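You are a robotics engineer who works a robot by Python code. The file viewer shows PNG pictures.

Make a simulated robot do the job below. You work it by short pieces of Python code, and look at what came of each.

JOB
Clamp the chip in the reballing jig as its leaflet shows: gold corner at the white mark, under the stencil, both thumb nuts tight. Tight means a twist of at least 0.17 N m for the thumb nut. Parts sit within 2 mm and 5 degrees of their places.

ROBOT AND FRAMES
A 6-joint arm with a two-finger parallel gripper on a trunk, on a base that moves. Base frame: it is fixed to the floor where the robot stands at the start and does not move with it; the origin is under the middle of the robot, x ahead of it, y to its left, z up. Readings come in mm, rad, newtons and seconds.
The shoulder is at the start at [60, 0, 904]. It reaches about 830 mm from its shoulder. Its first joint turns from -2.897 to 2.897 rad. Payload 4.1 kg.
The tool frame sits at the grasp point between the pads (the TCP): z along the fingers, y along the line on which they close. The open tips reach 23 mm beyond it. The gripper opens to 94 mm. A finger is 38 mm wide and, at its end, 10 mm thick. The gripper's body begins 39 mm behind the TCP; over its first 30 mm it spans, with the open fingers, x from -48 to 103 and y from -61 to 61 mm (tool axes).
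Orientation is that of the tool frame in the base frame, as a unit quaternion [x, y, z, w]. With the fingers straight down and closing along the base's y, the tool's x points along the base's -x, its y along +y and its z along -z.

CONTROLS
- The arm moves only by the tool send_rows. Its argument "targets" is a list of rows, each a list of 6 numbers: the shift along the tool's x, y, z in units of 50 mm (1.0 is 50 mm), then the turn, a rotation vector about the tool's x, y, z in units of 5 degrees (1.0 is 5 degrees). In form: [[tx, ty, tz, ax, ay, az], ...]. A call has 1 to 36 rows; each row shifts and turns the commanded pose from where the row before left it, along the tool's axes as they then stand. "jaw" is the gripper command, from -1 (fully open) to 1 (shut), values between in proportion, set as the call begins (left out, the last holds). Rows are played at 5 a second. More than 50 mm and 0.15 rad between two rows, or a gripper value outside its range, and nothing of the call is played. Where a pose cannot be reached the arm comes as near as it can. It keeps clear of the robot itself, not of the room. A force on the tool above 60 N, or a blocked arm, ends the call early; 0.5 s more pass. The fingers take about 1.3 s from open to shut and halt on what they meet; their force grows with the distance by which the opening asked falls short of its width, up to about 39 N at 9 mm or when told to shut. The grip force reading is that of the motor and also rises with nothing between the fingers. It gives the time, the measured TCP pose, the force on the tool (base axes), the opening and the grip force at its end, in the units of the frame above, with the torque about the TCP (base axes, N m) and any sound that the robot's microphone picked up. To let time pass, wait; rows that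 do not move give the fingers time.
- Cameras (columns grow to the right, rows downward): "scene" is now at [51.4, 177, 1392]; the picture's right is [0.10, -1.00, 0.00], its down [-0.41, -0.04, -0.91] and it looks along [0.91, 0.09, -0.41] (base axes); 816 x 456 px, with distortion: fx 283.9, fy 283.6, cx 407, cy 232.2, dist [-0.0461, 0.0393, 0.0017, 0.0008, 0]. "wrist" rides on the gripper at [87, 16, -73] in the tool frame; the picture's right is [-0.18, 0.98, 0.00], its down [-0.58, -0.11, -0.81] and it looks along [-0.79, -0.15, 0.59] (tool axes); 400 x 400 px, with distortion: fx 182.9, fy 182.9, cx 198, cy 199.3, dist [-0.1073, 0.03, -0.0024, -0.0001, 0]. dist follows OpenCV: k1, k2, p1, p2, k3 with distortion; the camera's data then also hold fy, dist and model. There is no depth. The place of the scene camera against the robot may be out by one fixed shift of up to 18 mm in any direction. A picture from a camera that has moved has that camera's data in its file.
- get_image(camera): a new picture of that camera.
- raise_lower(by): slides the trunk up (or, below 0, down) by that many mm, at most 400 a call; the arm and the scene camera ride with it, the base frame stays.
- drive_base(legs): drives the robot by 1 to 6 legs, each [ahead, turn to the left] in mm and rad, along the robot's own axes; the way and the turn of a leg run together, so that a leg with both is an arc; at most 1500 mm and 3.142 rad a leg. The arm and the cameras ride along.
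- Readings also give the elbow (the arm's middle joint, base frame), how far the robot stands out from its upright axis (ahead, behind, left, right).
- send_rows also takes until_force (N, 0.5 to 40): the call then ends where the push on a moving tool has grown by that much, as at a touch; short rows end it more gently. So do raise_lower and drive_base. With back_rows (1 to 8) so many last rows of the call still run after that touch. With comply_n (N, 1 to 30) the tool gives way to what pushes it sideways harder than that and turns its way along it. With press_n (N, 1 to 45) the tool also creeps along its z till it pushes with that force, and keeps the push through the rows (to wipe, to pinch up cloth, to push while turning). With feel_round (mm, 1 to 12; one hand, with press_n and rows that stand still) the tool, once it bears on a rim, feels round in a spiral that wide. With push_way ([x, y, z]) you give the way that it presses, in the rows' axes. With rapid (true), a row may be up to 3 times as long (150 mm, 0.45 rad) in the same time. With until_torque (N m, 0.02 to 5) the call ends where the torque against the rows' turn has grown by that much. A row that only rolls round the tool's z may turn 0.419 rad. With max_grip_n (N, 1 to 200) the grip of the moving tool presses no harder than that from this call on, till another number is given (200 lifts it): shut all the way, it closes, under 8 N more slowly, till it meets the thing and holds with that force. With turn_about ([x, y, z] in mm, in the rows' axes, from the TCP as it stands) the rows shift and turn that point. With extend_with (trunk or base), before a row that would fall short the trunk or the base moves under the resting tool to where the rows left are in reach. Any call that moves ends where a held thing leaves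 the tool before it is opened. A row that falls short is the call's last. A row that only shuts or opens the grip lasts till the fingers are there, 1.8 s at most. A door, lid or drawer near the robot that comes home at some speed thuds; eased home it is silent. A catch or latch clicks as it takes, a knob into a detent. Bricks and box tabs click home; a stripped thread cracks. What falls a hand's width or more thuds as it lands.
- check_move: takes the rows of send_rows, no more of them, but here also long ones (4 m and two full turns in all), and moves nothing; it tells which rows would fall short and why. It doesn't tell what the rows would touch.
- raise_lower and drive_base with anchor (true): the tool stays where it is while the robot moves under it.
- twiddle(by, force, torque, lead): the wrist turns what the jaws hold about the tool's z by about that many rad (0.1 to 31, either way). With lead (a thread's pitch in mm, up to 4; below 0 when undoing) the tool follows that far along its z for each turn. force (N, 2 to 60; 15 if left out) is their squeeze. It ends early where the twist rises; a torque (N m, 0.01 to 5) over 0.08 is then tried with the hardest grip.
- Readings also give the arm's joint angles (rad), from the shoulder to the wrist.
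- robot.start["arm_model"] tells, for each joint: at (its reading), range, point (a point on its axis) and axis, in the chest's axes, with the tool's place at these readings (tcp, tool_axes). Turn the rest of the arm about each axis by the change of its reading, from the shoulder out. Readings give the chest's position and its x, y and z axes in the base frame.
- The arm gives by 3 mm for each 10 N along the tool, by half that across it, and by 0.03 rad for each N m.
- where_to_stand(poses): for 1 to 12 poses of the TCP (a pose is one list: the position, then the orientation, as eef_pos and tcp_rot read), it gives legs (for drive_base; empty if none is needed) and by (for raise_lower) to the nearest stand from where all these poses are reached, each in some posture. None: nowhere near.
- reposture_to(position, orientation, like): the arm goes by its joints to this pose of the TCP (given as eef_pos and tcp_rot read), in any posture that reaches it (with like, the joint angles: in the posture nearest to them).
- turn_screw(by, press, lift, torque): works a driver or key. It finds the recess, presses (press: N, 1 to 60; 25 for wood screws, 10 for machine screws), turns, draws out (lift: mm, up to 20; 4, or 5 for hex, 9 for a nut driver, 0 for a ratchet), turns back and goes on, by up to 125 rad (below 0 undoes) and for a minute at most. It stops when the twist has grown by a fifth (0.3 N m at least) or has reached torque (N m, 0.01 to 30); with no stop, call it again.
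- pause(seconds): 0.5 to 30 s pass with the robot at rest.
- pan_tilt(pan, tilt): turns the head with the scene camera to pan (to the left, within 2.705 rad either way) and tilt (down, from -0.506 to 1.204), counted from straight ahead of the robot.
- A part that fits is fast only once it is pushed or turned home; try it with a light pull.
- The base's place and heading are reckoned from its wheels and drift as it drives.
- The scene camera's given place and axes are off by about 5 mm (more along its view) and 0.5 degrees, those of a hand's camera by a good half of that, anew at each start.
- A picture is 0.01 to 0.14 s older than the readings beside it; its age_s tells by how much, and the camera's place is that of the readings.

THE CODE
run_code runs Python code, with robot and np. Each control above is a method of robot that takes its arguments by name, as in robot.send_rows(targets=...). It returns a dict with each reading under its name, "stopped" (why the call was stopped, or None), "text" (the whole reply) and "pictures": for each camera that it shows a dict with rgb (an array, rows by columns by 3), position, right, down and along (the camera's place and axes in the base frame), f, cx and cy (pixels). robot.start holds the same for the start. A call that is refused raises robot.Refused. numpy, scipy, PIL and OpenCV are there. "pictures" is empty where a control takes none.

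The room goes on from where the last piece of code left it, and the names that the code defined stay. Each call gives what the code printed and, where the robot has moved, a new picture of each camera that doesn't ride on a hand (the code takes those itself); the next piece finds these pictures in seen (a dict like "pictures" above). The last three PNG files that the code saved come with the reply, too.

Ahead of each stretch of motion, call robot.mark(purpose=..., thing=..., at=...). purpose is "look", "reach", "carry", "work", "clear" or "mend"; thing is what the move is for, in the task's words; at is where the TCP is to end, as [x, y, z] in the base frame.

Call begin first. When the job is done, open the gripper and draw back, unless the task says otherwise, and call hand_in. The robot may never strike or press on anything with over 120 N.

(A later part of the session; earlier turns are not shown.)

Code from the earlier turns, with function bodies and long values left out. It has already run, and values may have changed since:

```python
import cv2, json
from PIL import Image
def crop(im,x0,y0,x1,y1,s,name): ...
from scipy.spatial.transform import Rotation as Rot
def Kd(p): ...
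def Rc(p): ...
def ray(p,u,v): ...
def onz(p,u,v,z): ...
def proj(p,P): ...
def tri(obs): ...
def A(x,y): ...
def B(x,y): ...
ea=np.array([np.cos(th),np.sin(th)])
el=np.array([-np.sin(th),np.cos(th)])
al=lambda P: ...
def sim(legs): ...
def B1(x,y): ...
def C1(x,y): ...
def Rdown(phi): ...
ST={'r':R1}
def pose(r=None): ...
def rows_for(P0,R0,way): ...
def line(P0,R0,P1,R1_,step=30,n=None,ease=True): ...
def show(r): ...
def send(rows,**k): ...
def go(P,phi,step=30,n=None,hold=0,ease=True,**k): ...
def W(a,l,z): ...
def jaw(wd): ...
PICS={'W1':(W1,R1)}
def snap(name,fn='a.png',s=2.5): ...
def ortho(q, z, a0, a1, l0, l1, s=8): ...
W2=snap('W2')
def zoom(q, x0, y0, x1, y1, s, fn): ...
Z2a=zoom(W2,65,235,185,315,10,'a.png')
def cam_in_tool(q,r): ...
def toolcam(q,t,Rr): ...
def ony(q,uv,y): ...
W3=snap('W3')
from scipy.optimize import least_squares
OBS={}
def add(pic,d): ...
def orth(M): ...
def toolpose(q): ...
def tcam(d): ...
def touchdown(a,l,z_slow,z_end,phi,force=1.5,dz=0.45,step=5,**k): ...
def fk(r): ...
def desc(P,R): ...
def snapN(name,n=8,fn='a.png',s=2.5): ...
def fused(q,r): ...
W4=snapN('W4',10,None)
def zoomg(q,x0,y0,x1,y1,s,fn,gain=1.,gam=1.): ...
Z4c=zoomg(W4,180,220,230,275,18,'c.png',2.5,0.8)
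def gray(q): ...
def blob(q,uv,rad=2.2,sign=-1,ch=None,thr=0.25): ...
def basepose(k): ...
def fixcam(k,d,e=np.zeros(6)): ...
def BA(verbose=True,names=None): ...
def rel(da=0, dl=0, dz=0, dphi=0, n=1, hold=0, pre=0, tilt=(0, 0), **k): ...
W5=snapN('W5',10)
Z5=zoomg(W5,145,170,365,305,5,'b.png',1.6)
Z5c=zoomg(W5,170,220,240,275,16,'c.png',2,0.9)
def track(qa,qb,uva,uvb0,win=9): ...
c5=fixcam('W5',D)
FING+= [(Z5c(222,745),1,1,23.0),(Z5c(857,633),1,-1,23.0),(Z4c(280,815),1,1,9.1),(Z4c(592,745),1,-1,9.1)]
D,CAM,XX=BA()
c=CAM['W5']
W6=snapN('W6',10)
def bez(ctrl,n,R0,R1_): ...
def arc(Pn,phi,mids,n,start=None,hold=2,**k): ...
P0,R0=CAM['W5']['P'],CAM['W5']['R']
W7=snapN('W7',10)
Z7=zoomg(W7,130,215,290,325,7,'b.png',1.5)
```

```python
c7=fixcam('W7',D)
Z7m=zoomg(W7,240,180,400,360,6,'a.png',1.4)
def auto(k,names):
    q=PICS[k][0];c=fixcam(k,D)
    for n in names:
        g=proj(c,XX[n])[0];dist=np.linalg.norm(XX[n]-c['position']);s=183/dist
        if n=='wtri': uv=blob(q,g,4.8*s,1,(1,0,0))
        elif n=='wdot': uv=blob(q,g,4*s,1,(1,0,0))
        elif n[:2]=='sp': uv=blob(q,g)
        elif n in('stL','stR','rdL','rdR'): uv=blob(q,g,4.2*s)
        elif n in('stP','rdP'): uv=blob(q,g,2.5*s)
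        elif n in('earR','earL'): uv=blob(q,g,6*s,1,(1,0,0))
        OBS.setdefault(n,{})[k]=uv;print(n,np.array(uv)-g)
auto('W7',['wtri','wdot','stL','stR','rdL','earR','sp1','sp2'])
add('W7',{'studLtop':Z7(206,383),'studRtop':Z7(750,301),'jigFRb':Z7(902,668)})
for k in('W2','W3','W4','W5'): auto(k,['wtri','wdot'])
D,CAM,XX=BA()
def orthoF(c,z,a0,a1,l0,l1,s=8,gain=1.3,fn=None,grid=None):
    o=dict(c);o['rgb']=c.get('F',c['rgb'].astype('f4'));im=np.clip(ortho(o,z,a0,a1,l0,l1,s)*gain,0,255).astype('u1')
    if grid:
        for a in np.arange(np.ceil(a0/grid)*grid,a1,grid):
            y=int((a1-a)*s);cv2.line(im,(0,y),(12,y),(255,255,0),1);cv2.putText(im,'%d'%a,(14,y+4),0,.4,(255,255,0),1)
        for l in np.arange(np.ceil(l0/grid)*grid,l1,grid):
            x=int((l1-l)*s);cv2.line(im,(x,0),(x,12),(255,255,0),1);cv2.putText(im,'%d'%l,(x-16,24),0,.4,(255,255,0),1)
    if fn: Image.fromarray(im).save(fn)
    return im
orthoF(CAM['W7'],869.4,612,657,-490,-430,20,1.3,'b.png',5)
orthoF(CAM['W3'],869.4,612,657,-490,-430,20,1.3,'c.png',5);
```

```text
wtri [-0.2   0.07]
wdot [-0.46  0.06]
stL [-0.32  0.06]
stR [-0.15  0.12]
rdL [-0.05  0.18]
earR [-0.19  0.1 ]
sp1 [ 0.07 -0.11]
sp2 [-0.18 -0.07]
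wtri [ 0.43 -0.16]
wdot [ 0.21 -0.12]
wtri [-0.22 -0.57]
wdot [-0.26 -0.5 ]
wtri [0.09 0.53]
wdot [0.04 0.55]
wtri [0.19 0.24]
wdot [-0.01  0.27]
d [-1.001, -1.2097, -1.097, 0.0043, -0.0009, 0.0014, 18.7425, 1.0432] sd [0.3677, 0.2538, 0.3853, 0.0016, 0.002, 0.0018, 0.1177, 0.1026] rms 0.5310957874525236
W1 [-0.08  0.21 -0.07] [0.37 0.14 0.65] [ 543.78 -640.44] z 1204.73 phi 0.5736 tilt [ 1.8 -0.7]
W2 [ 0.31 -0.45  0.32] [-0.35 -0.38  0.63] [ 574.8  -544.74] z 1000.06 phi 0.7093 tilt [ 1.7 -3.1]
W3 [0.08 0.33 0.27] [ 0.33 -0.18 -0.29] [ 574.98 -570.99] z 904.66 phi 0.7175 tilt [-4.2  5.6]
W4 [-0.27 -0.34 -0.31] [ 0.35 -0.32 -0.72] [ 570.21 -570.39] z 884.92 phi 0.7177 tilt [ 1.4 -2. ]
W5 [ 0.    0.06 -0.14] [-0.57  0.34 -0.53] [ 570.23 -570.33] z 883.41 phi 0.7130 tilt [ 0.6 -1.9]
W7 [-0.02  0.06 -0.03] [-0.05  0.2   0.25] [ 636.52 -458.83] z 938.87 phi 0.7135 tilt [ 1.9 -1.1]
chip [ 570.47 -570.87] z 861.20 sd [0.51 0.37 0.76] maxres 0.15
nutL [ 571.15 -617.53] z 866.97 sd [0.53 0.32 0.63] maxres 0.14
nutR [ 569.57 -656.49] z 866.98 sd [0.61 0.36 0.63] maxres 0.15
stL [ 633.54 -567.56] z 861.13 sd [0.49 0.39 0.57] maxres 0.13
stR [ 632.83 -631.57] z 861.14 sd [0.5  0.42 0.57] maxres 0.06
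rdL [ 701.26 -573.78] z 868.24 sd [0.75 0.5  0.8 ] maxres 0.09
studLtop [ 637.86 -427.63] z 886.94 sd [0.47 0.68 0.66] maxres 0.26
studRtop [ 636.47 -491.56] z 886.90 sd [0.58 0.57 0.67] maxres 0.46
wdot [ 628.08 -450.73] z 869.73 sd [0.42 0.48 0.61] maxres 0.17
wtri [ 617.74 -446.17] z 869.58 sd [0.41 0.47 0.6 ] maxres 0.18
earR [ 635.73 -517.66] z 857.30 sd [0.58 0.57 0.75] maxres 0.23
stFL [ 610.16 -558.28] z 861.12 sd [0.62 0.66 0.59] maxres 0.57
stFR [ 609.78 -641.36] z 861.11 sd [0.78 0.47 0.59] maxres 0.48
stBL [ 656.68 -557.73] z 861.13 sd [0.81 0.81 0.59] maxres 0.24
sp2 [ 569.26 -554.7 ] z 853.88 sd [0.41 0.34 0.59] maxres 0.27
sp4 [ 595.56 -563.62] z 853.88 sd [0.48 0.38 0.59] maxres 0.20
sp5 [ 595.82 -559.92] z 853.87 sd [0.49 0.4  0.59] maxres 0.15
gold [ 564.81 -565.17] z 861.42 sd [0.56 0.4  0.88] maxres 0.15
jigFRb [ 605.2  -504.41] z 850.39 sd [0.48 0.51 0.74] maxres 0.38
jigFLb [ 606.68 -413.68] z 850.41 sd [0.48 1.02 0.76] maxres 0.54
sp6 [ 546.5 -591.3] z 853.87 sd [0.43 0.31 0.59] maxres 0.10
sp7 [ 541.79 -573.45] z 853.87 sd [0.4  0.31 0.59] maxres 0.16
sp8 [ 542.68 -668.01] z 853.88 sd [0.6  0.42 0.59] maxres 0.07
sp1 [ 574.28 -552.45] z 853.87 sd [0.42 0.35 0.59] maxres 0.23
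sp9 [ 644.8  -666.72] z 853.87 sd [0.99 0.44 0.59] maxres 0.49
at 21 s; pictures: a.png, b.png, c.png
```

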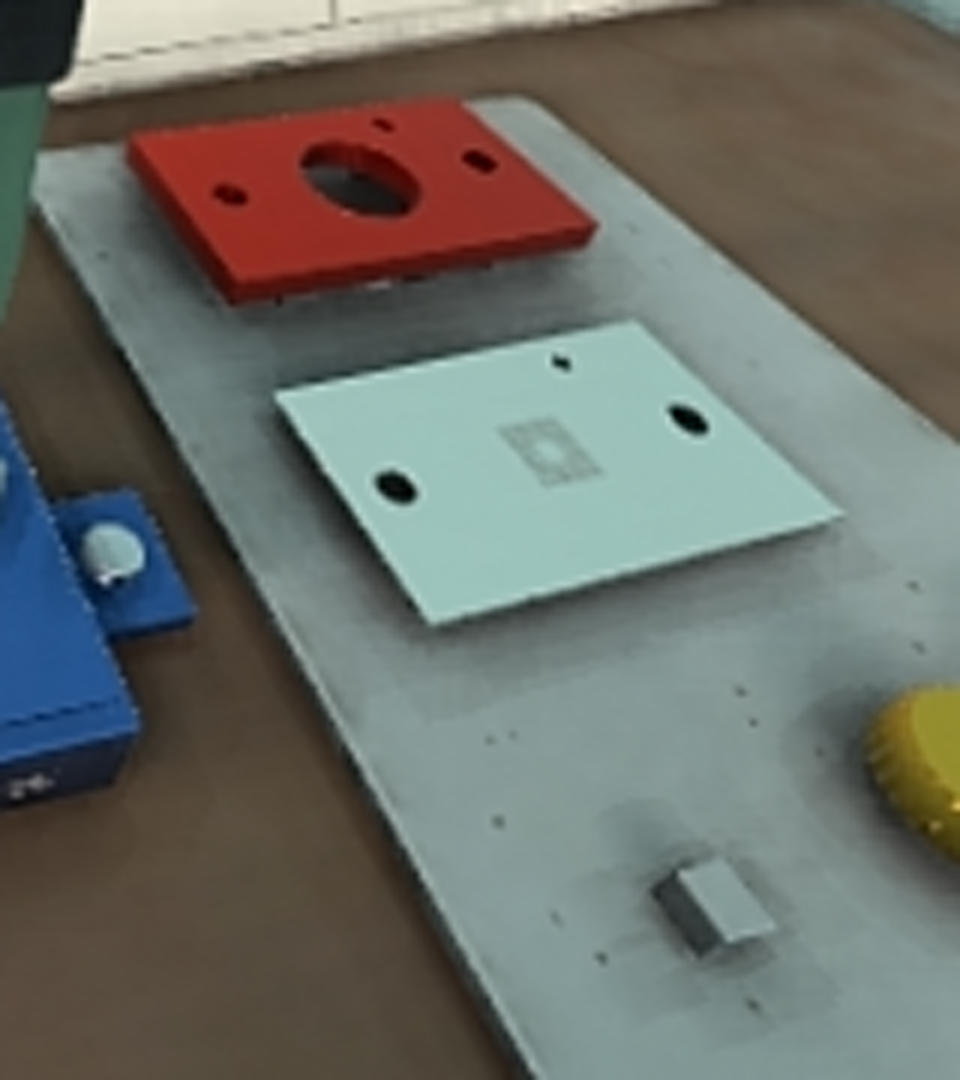

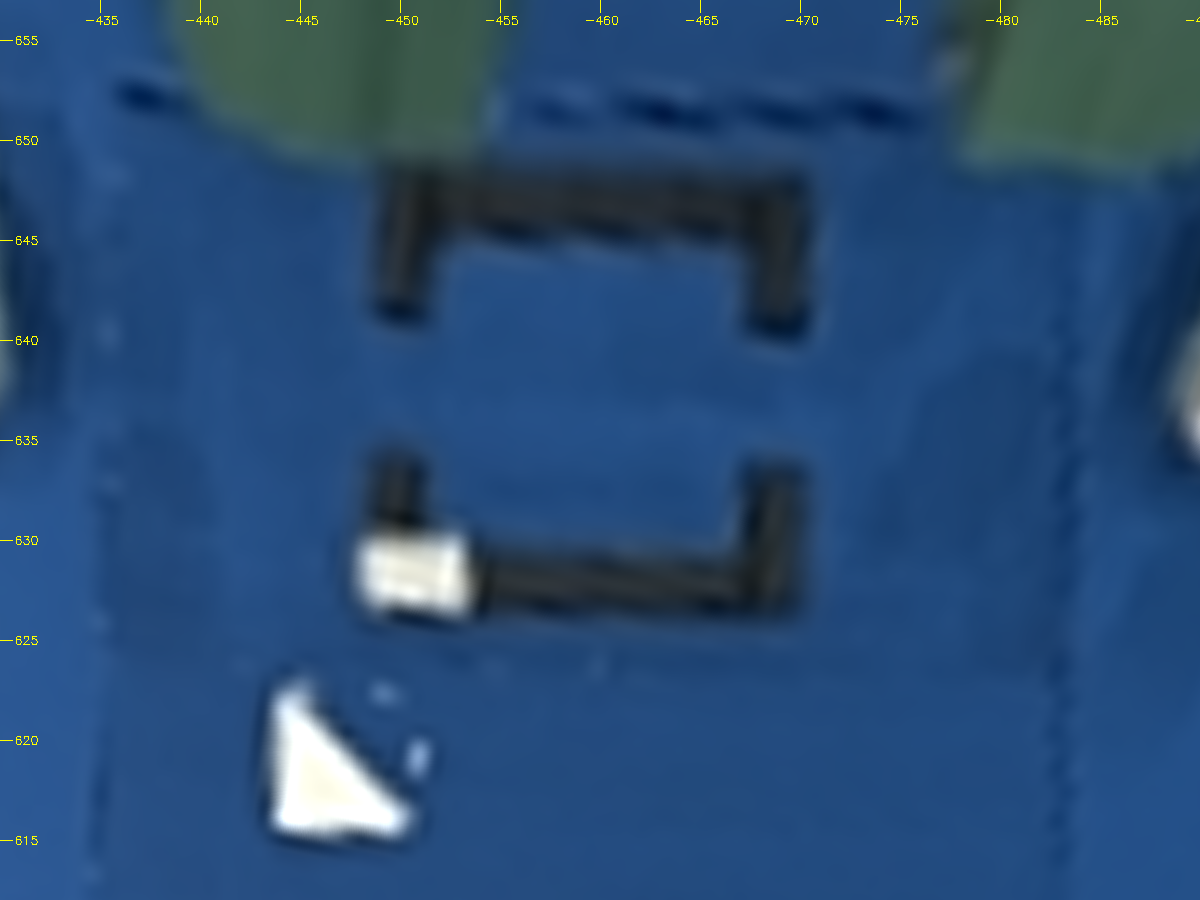

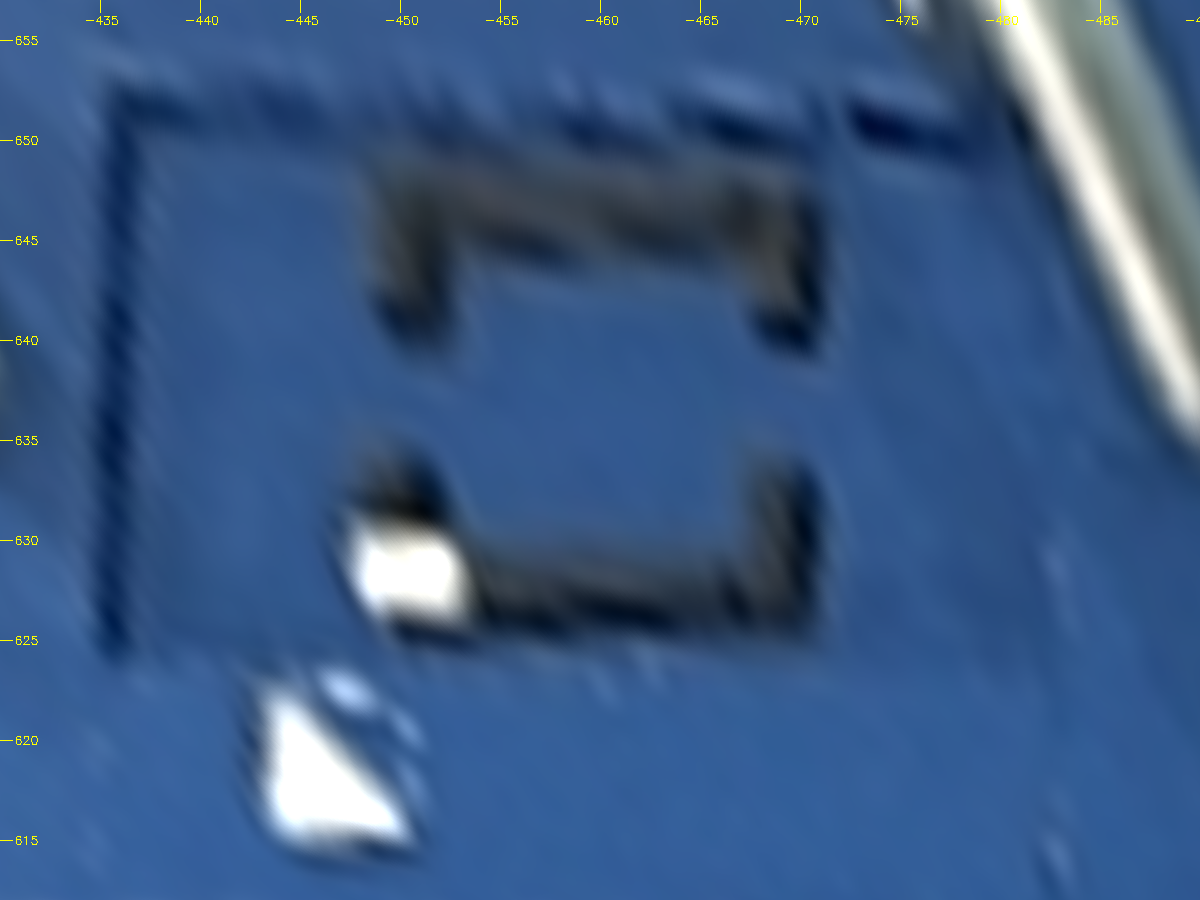

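```python
c=CAM['W7']
JC=(XX['studLtop']+XX['studRtop'])/2
def frame(L,R_):
    e=(L-R_)[:2];e/=np.linalg.norm(e);return (L+R_)[:2]/2,np.array([e[1],-e[0]]),e
sc,sa,sl=frame(XX['stL'],XX['stR'])
uv=blob(W7,Z7m(561,362),2.5);X=onz(c,*uv,861.13);print('stencil pin hole',(X[:2]-sc)@sa,(X[:2]-sc)@sl,'phi',np.arctan2(sa[1],sa[0]))
for n,xy in [('BL',(275,394)),('BR',(636,321)),('FR',(845,515)),('FL',(430,626))]:
    X=onz(c,*Z7m(*xy),861.13);print(n,(X[:2]-sc)@sa,(X[:2]-sc)@sl)
jc,ja,jl=frame(XX['studLtop'],XX['studRtop']);print('jig',al(jc),np.arctan2(ja[1],ja[0]))
Zp2=zoomg(W2,125,245,160,275,25,'a.png',1.5)
Zp3=zoomg(W3,80,188,115,218,25,'b.png',1.5)
Zp7=zoomg(W7,200,235,245,275,22,'c.png',1.5)
X=onz(c,*uv,861.13);pa,pl=(X[:2]-sc)@sa,(X[:2]-sc)@sl
pin=jc+pa*ja+pl*jl
for k,(x0,y0,s) in {'W2':(125,245,25),'W3':(80,188,25),'W7':(200,235,22)}.items():
    print(k,[(((399-proj(CAM[k],[*pin,869.5+h])[0])-[x0,y0]+.5)*s-.5).round().tolist() for h in(0,2,4,6,8)])
```

```text
stencil pin hole 17.00544308508102 -18.126078672257872 phi 0.7234834129989729
BL 22.733539051622138 41.38735048193642
BR 22.797873839387133 -42.450935752395836
FR -22.87898236634405 -42.152499414918736
FL -22.982471494638425 42.227622580910854
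jig [ 637.17 -459.59] 0.7126543238288922
W2 [[349.0, 313.0], [342.0, 290.0], [334.0, 267.0], [326.0, 244.0], [318.0, 220.0]]
W3 [[403.0, 401.0], [387.0, 362.0], [371.0, 323.0], [354.0, 283.0], [337.0, 243.0]]
W7 [[338.0, 473.0], [340.0, 445.0], [343.0, 415.0], [345.0, 386.0], [348.0, 356.0]]
at 21 s; pictures: a.png, b.png, c.png
```

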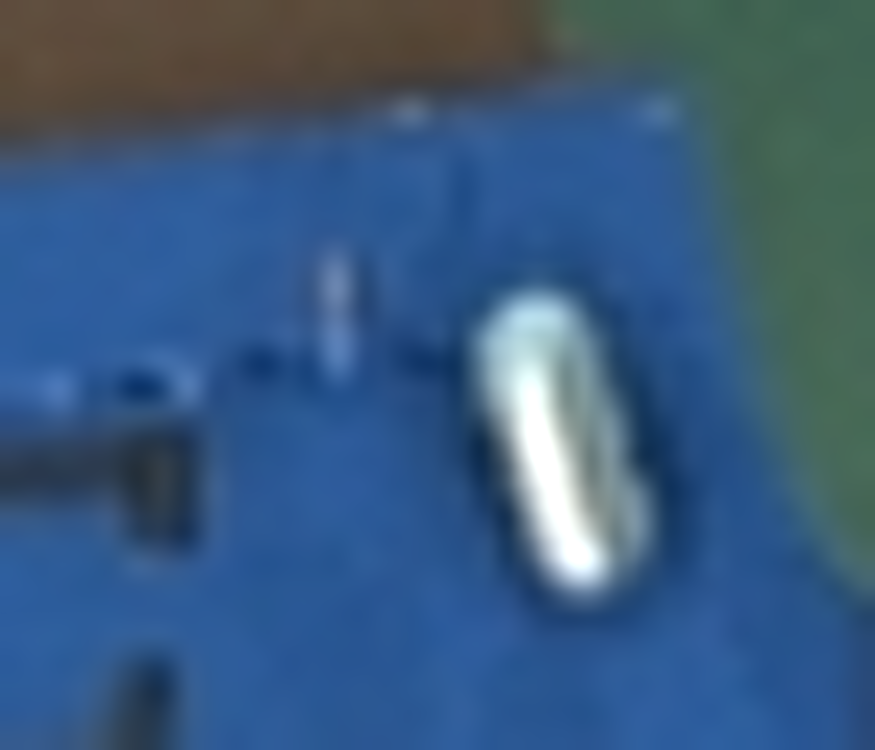

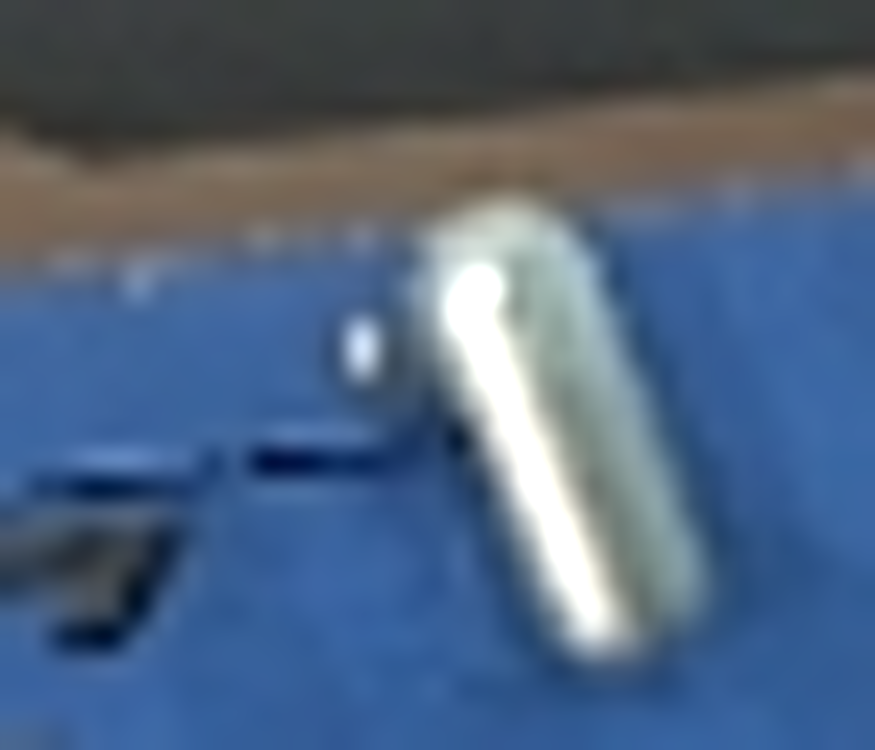

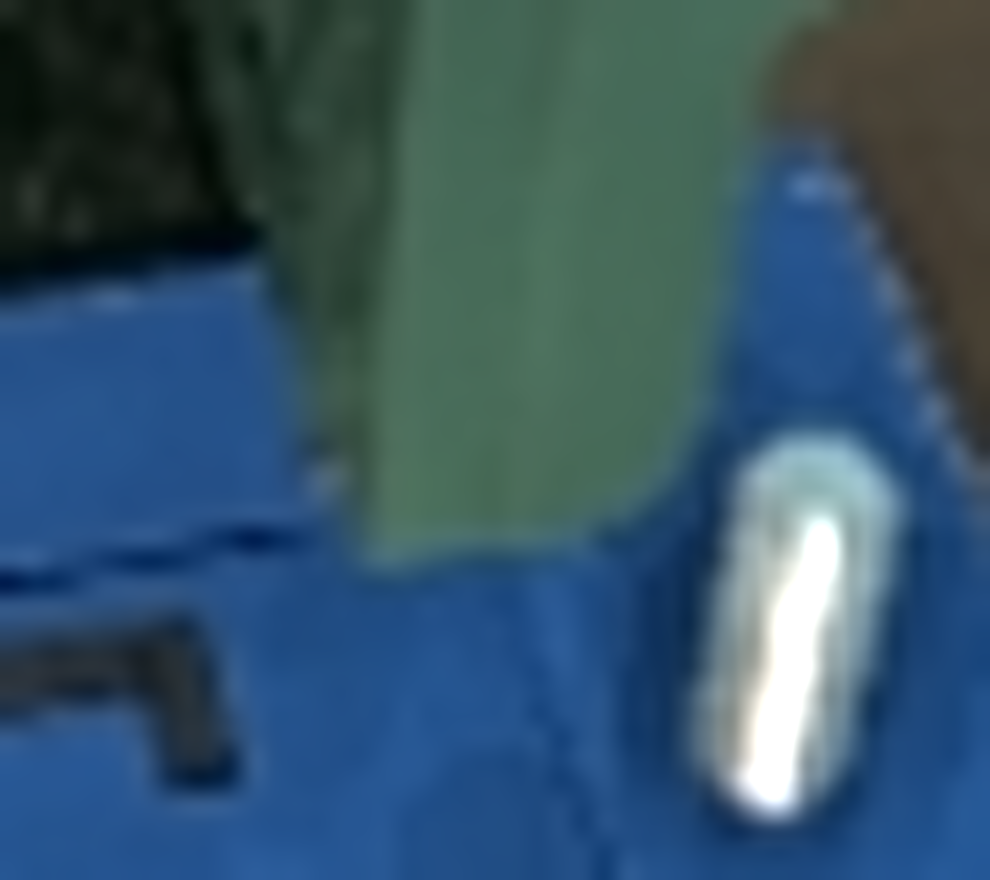

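```python
def tdown(start,a,l,z_slow,z_end,phi,force=1.5,dz=0.45,step=5,**k):
    P0,R0=start;Rn=Rdown(phi);P1=W(a,l,z_slow)
    way=line(P0,R0,P1,Rn,step=step,ease=False) if P0[2]>z_slow+0.01 else []
    n=int(np.ceil((z_slow-z_end)/dz))
    way+=[(W(a,l,z_slow-dz*(i+1)),Rn) for i in range(n)]
    return send(rows_for(P0,R0,way),until_force=force,**k)
def cp(k): return CAM[k]['P'],CAM[k]['R']
robot.mark(purpose='mend',thing='chip',at=[float(x) for x in W(623.5,-459.5,892.6)])
r=tdown(cp('W7'),623.5,-459.5,895,890.5,0.714,force=1.4)
r=robot.pause(seconds=0.5);ST['r']=r;show(r)
W8=snapN('W8',10)
Z8=zoomg(W8,120,180,300,300,6,'b.png',1.5)
print(desc(*basepose('W8')))
```

```text
t 25.1 P [771.2  77.2 893. ] al [ 624.11 -459.56] phi 0.7131 tilt [0.0019, 0.0007] F [0.2, 0.8, 1.5] T [0.05, 0.02, 0.0] w 14.5 gf 8.2 stop stopped in row 17: the force on the tool changed by as much as was asked; the commanded pose now lies on the row's line, as far along as the tool got
["joints allow a turn about the tool's z of: [3.142, -2.618]", "stopped in row 17: the force on the tool changed by as much as was asked; the commanded pose now lies on the row's line, as far along as the tool got"]
t 25.6 P [771.2  77.2 893. ] al [ 624.11 -459.56] phi 0.7131 tilt [0.0019, 0.0007] F [1.3, 0.3, 0.2] T [-0.01, -0.02, 0.0] w 14.5 gf 8.0 stop None
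['mean force: [-0.15, -0.11, 0.66]']
[ 623.72 -459.51] z 892.84 phi 0.7131 tilt [ 1.7 -1. ]
at 26 s; pictures: scene, a.png, b.png
```

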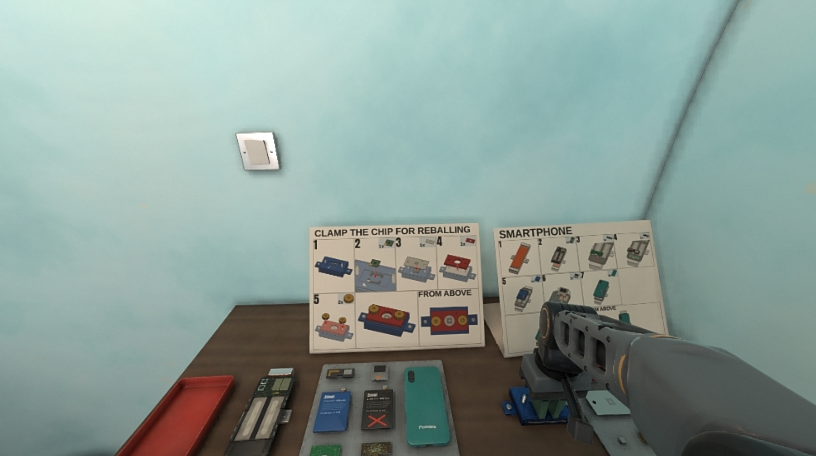

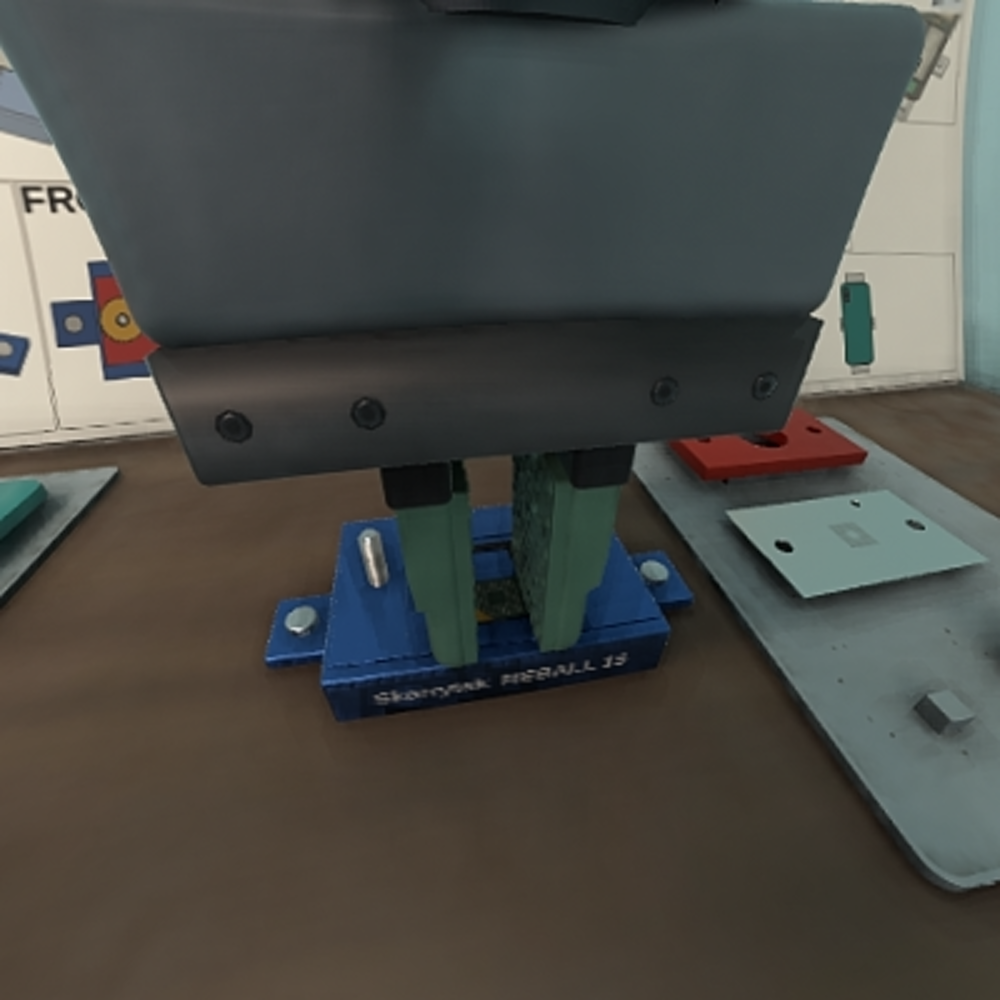

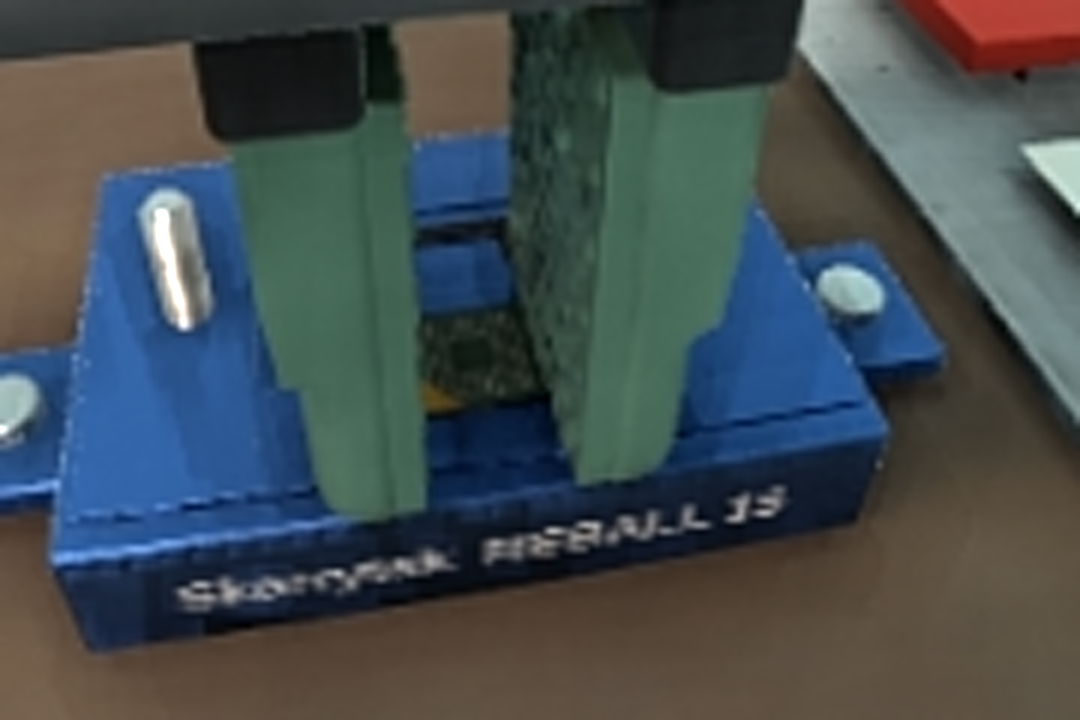

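```python
robot.mark(purpose='mend',thing='chip',at=[float(x) for x in W(617.5,-459.5,893.1)])
P0,R0=basepose('W8')
way=[(P0+[0,0,0.5],R0),(P0+np.array([*(-3*ja),0.5]),R0),(P0+np.array([*(-6*ja),0.5]),R0)]
r=send([[0.]*6]*2+rows_for(P0,R0,way)+[[0.]*6]*2,jaw=jaw(19.5))
W9=snapN('W9',10)
Z9=zoomg(W9,120,180,300,300,6,'b.png',1.5)
Z9c=zoomg(W9,170,200,240,275,14,'c.png',2,0.9)
print(desc(*basepose('W9')))
```

```text
t 27.6 P [765.5  73.7 893.6] al [ 617.53 -458.34] phi 0.7131 tilt [0.0019, 0.0007] F [0.3, 0.1, -0.4] T [0.01, -0.02, 0.03] w 19.3 gf 0.0 stop None
['mean force: [0.01, -0.36, -0.31]', "joints allow a turn about the tool's z of: [3.142, -2.618]"]
[ 617.32 -459.49] z 893.03 phi 0.7135 tilt [ 0.8 -2. ]
at 28 s; pictures: scene, a.png, b.png, c.png
```

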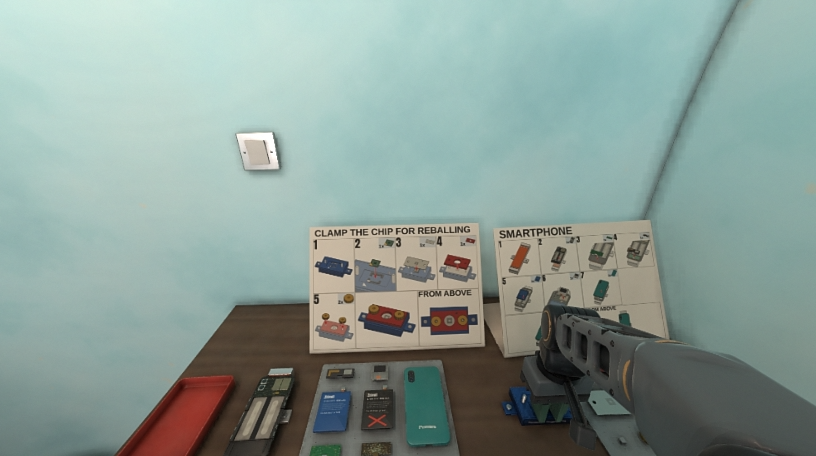

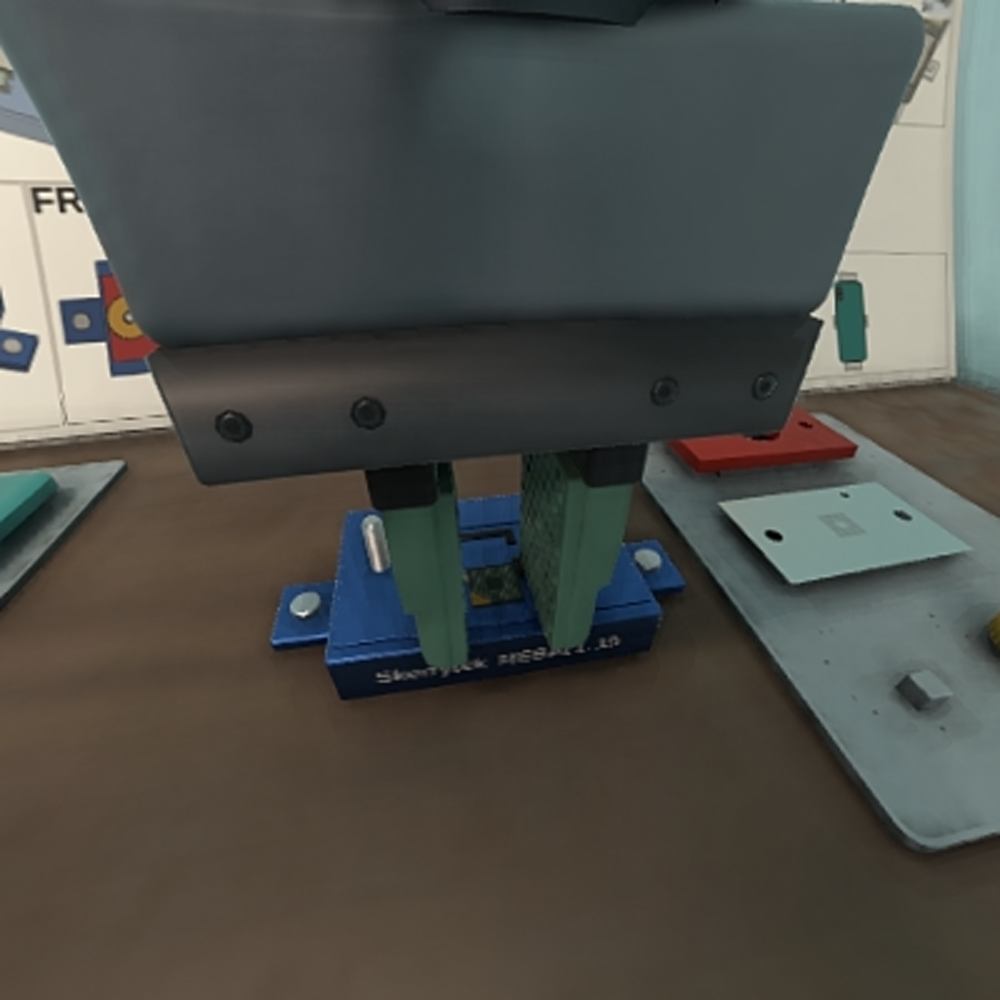

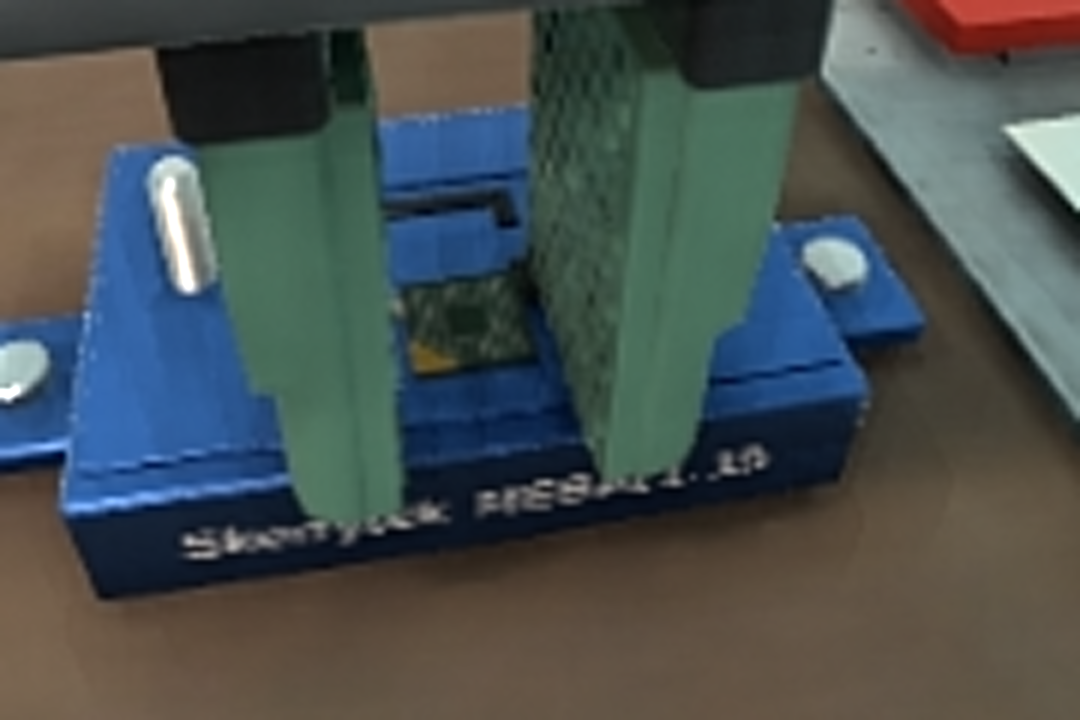

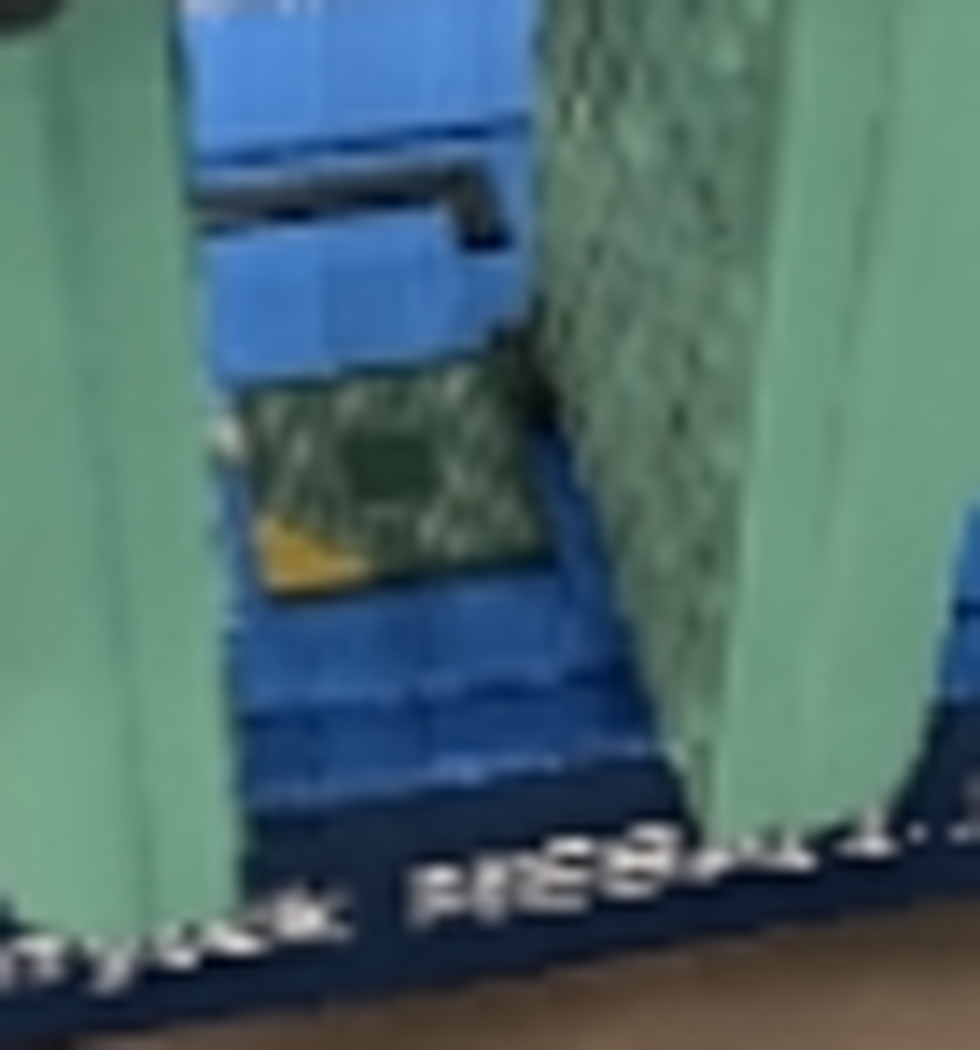

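```python
r=send([[0.]*6]*3,jaw=1.0,max_grip_n=6)
W10=snapN('W10',10,None)
Z10c=zoomg(W10,170,200,240,275,14,'c.png',2,0.9)
OBS['stP']={'W7':blob(W7,Z7m(561,362),2.5),'W1':C1(868,320)}
XX['stP']=onz(CAM['W7'],*OBS['stP']['W7'],861.13)
OBS['earL']={'W7':blob(W7,Z7(32,545),7,1,(1,0,0)),'W2':blob(W2,Z2a(162,463),5,1,(1,0,0))}
XX['earL']=tri([(CAM[k],*uv) for k,uv in OBS['earL'].items()])[0]
for k in('W8','W9','W10'): auto(k,['stL','stR','stP','earL','earR','sp1','sp2'])
add('W8',{'studLtop':Z8(166,205),'jigFRb':Z8(858,521),'jigFLb':Z8(90,651)})
add('W9',{'studLtop':Z9(174,171),'jigFRb':Z9(838,482),'jigFLb':Z9(101,598)})
add('W10',{'jigFRb':Z9(838,482),'jigFLb':Z9(101,598),'studLtop':Z9(174,171)})
D,CAM,XX=BA()
orthoF(CAM['W10'],869.7,612,657,-490,-430,20,2,'b.png',5);
```

```text
t 29.2 P [765.4  73.8 893.5] al [ 617.53 -458.2 ] phi 0.7131 tilt [0.0019, 0.0007] F [-0.2, -0.6, 0.1] T [0.02, -0.02, -0.04] w 14.6 gf 7.3 stop None
['mean force: [-0.06, -0.06, 0.33]', "joints allow a turn about the tool's z of: [3.142, -2.618]"]
stL [0.56 0.07]
stR [0.38 0.02]
stP [ 0.04 -0.13]
earL [0.44 0.51]
earR [0.79 0.71]
sp1 [1.09 0.09]
sp2 [0.96 0.04]
stL [0.04 0.18]
stR [-0.07  0.15]
stP [-0.05  0.15]
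earL [-0.25  0.19]
earR [0.05 0.46]
sp1 [0.08 0.3 ]
sp2 [-0.22  0.22]
stL [0.16 0.23]
stR [0.22 0.16]
stP [0.09 0.16]
earL [-0.02  0.25]
earR [0.22 0.49]
sp1 [0.33 0.31]
sp2 [-0.03  0.22]
d [-0.9557, -1.2622, -1.0678, 0.0039, -0.0014, 0.0012, 18.75, 1.0415] sd [0.3653, 0.2191, 0.3842, 0.0014, 0.0019, 0.0017, 0.1174, 0.1028] rms 0.5032429614246317
W1 [-0.08  0.16 -0.05] [0.28 0.16 0.6 ] [ 543.75 -640.48] z 1204.75 phi 0.5736 tilt [ 1.8 -0.8]
W10 [-0.03 -0.02 -0.1 ] [-0.   -0.16 -0.26] [ 617.35 -459.18] z 892.90 phi 0.7132 tilt [ 1.  -2.1]
W2 [ 0.32 -0.42  0.37] [-0.31 -0.36  0.49] [ 574.83 -544.72] z 1000.11 phi 0.7092 tilt [ 1.7 -3.1]
W3 [0.08 0.38 0.32] [ 0.51 -0.11 -0.37] [ 575.02 -570.95] z 904.71 phi 0.7175 tilt [-4.3  5.8]
W4 [-0.28 -0.26 -0.27] [ 0.47 -0.25 -0.86] [ 570.26 -570.33] z 884.97 phi 0.7176 tilt [ 1.4 -1.8]
W5 [ 0.    0.13 -0.1 ] [-0.42  0.41 -0.61] [ 570.28 -570.28] z 883.45 phi 0.7129 tilt [ 0.5 -1.8]
W7 [ 0.01  0.14 -0.01] [0.03 0.14 0.11] [ 636.61 -458.79] z 938.89 phi 0.7134 tilt [ 1.9 -1. ]
W8 [ 0.12 -0.41  0.01] [-0.47  0.09  1.05] [ 623.54 -459.9 ] z 892.85 phi 0.7141 tilt [ 1.7 -1.5]
W9 [-0.14  0.13 -0.06] [ 0.11 -0.07 -0.08] [ 617.31 -459.3 ] z 892.97 phi 0.7134 tilt [ 0.9 -1.9]
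chip [ 570.57 -570.82] z 861.17 sd [0.49 0.33 0.72] maxres 0.14
nutL [ 571.25 -617.51] z 866.93 sd [0.51 0.3  0.59] maxres 0.13
nutR [ 569.66 -656.47] z 866.93 sd [0.58 0.34 0.59] maxres 0.14
stL [ 633.7  -567.51] z 861.10 sd [0.44 0.31 0.49] maxres 0.14
stR [ 632.95 -631.51] z 861.10 sd [0.45 0.35 0.49] maxres 0.08
rdL [ 701.39 -573.72] z 868.26 sd [0.71 0.44 0.76] maxres 0.08
studLtop [ 637.95 -427.59] z 887.16 sd [0.43 0.52 0.56] maxres 0.26
studRtop [ 636.46 -491.51] z 887.11 sd [0.55 0.54 0.58] maxres 0.49
wdot [ 628.15 -450.66] z 869.86 sd [0.38 0.41 0.54] maxres 0.17
wtri [ 617.8  -446.11] z 869.70 sd [0.37 0.4  0.54] maxres 0.19
earR [ 636.02 -517.56] z 857.38 sd [0.51 0.37 0.6 ] maxres 0.40
stFL [ 610.3  -558.22] z 861.09 sd [0.6  0.63 0.51] maxres 0.56
stFR [ 609.89 -641.33] z 861.08 sd [0.74 0.45 0.51] maxres 0.48
stBL [ 656.84 -557.67] z 861.10 sd [0.78 0.77 0.51] maxres 0.24
sp2 [ 569.36 -554.68] z 853.80 sd [0.37 0.28 0.5 ] maxres 0.30
sp4 [ 595.73 -563.57] z 853.80 sd [0.43 0.33 0.5 ] maxres 0.22
sp5 [ 595.98 -559.87] z 853.79 sd [0.45 0.34 0.5 ] maxres 0.14
gold [ 564.92 -565.13] z 861.38 sd [0.54 0.38 0.85] maxres 0.15
jigFRb [ 605.15 -504.33] z 850.34 sd [0.43 0.34 0.59] maxres 0.52
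jigFLb [ 607.06 -413.26] z 850.34 sd [0.38 0.51 0.6 ] maxres 0.71
sp6 [ 546.6  -591.27] z 853.80 sd [0.4  0.29 0.5 ] maxres 0.11
sp7 [ 541.9 -573.4] z 853.80 sd [0.38 0.28 0.5 ] maxres 0.17
sp8 [ 542.76 -668.  ] z 853.80 sd [0.55 0.39 0.5 ] maxres 0.07
sp1 [ 574.46 -552.35] z 853.79 sd [0.38 0.28 0.5 ] maxres 0.28
sp9 [ 645.   -666.76] z 853.80 sd [0.88 0.42 0.5 ] maxres 0.48
stP [ 649.9  -617.64] z 861.25 sd [0.65 0.39 0.58] maxres 0.28
earL [ 638.05 -400.72] z 857.23 sd [0.62 1.17 1.41] maxres 0.11
at 29 s; pictures: scene, c.png, b.png
```

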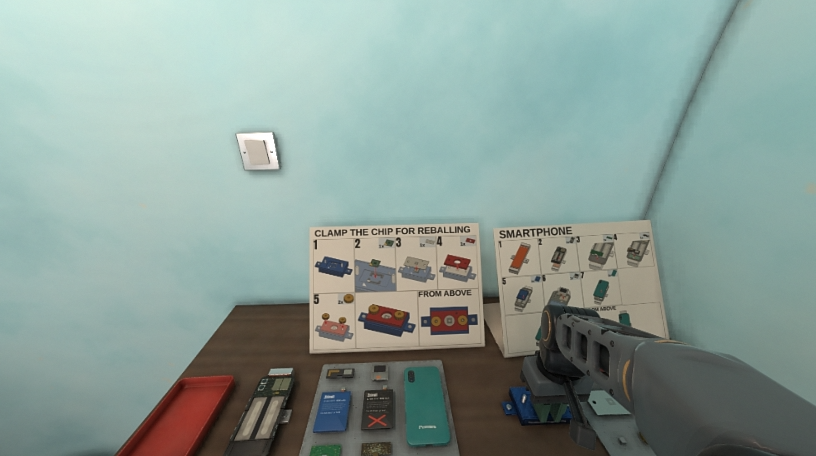

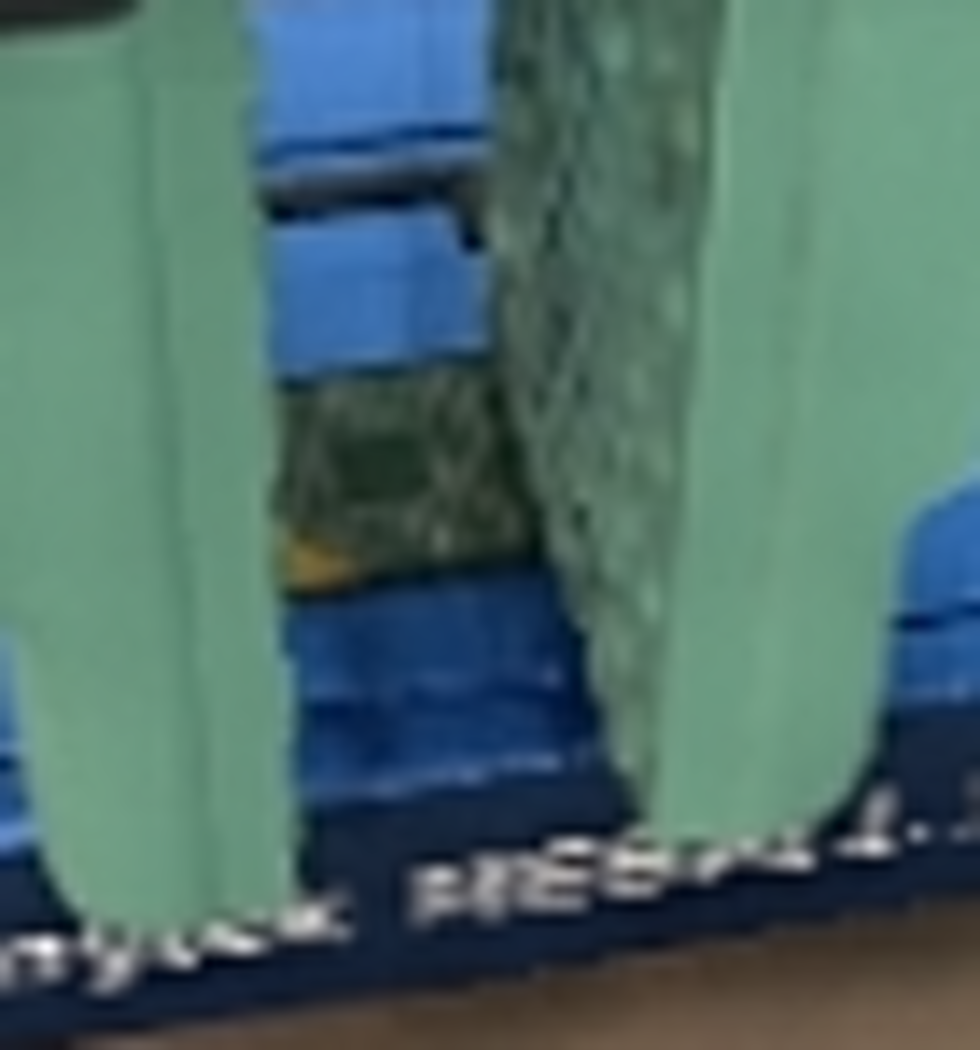

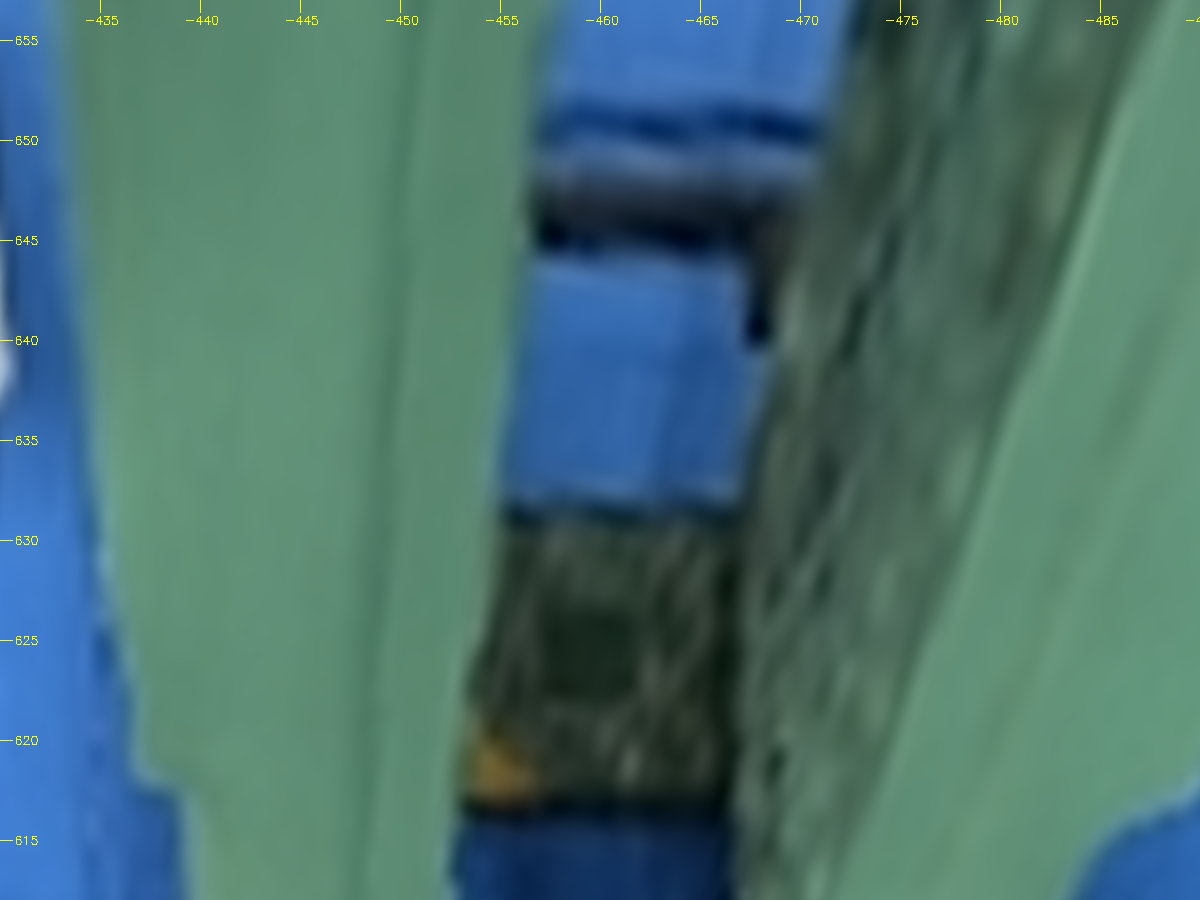

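```python
robot.mark(purpose='carry',thing='chip',at=[float(x) for x in W(631.1,-459.25,892.9)])
P0,R0=cp('W10')
dd=np.array([*(13.75*ea-0.05*el),0])
way=[(P0+[0,0,1.2],R0),(P0+dd*0.3+[0,0,1.6],R0),(P0+dd*0.7+[0,0,1.6],R0),(P0+dd+[0,0,1.0],R0),(P0+dd+[0,0,0.6],R0)]
r=send(rows_for(P0,R0,way)+[[0.]*6]*2)
W11=snapN('W11',10)
Z11=zoomg(W11,120,180,300,300,6,'a.png',1.5)
Z11c=zoomg(W11,170,200,240,275,14,'c.png',2,0.9)
def pnp(k,names=None,prior=True):
    names=[n for n in OBS if k in OBS[n] and n in XX]
    X=np.array([XX[n] for n in names]);U=np.array([OBS[n][k] for n in names])
    f=lambda e:np.r_[((proj(fixcam(k,D,e),X)-U)/0.2).ravel(),e[:3]/0.4,e[3:]/0.0013]
    s=least_squares(f,np.zeros(6),loss='soft_l1',x_scale=[1,1,1,.005,.005,.005]);CAM[k]=fixcam(k,D,s.x)
    print(k,desc(*cp(k)),'res',dict(zip(names,np.round(np.abs(s.fun[:2*len(names)].reshape(-1,2)).max(1)*0.2,2).tolist())))
auto('W11',['stL','stR','stP','earL','earR','sp1','sp2'])
pnp('W11')
orthoF(CAM['W11'],869.7,612,657,-490,-430,20,2,'b.png',5);
```

```text
t 30.7 P [777.2  81.4 893.5] al [ 631.38 -460.47] phi 0.7131 tilt [0.0019, 0.0007] F [-0.7, -0.4, 0.4] T [0.01, 0.0, 0.0] w 14.6 gf 8.2 stop None
['mean force: [0.24, -0.16, -0.41]', "joints allow a turn about the tool's z of: [3.142, -2.618]"]
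stL [0.22 0.49]
stR [0.1  0.26]
stP [0.45 0.51]
earL [-0.11  0.86]
earR [-0.05  0.88]
sp1 [0.58 0.89]
sp2 [0.69 1.02]
W11 [ 630.6  -459.89] z 894.07 phi 0.7144 tilt [ 1.  -1.7] res {'stL': 0.05, 'stR': 0.24, 'earR': 0.25, 'sp2': 0.09, 'sp1': 0.05, 'stP': 0.19, 'earL': 0.05}
at 31 s; pictures: scene, a.png, c.png, b.png
```

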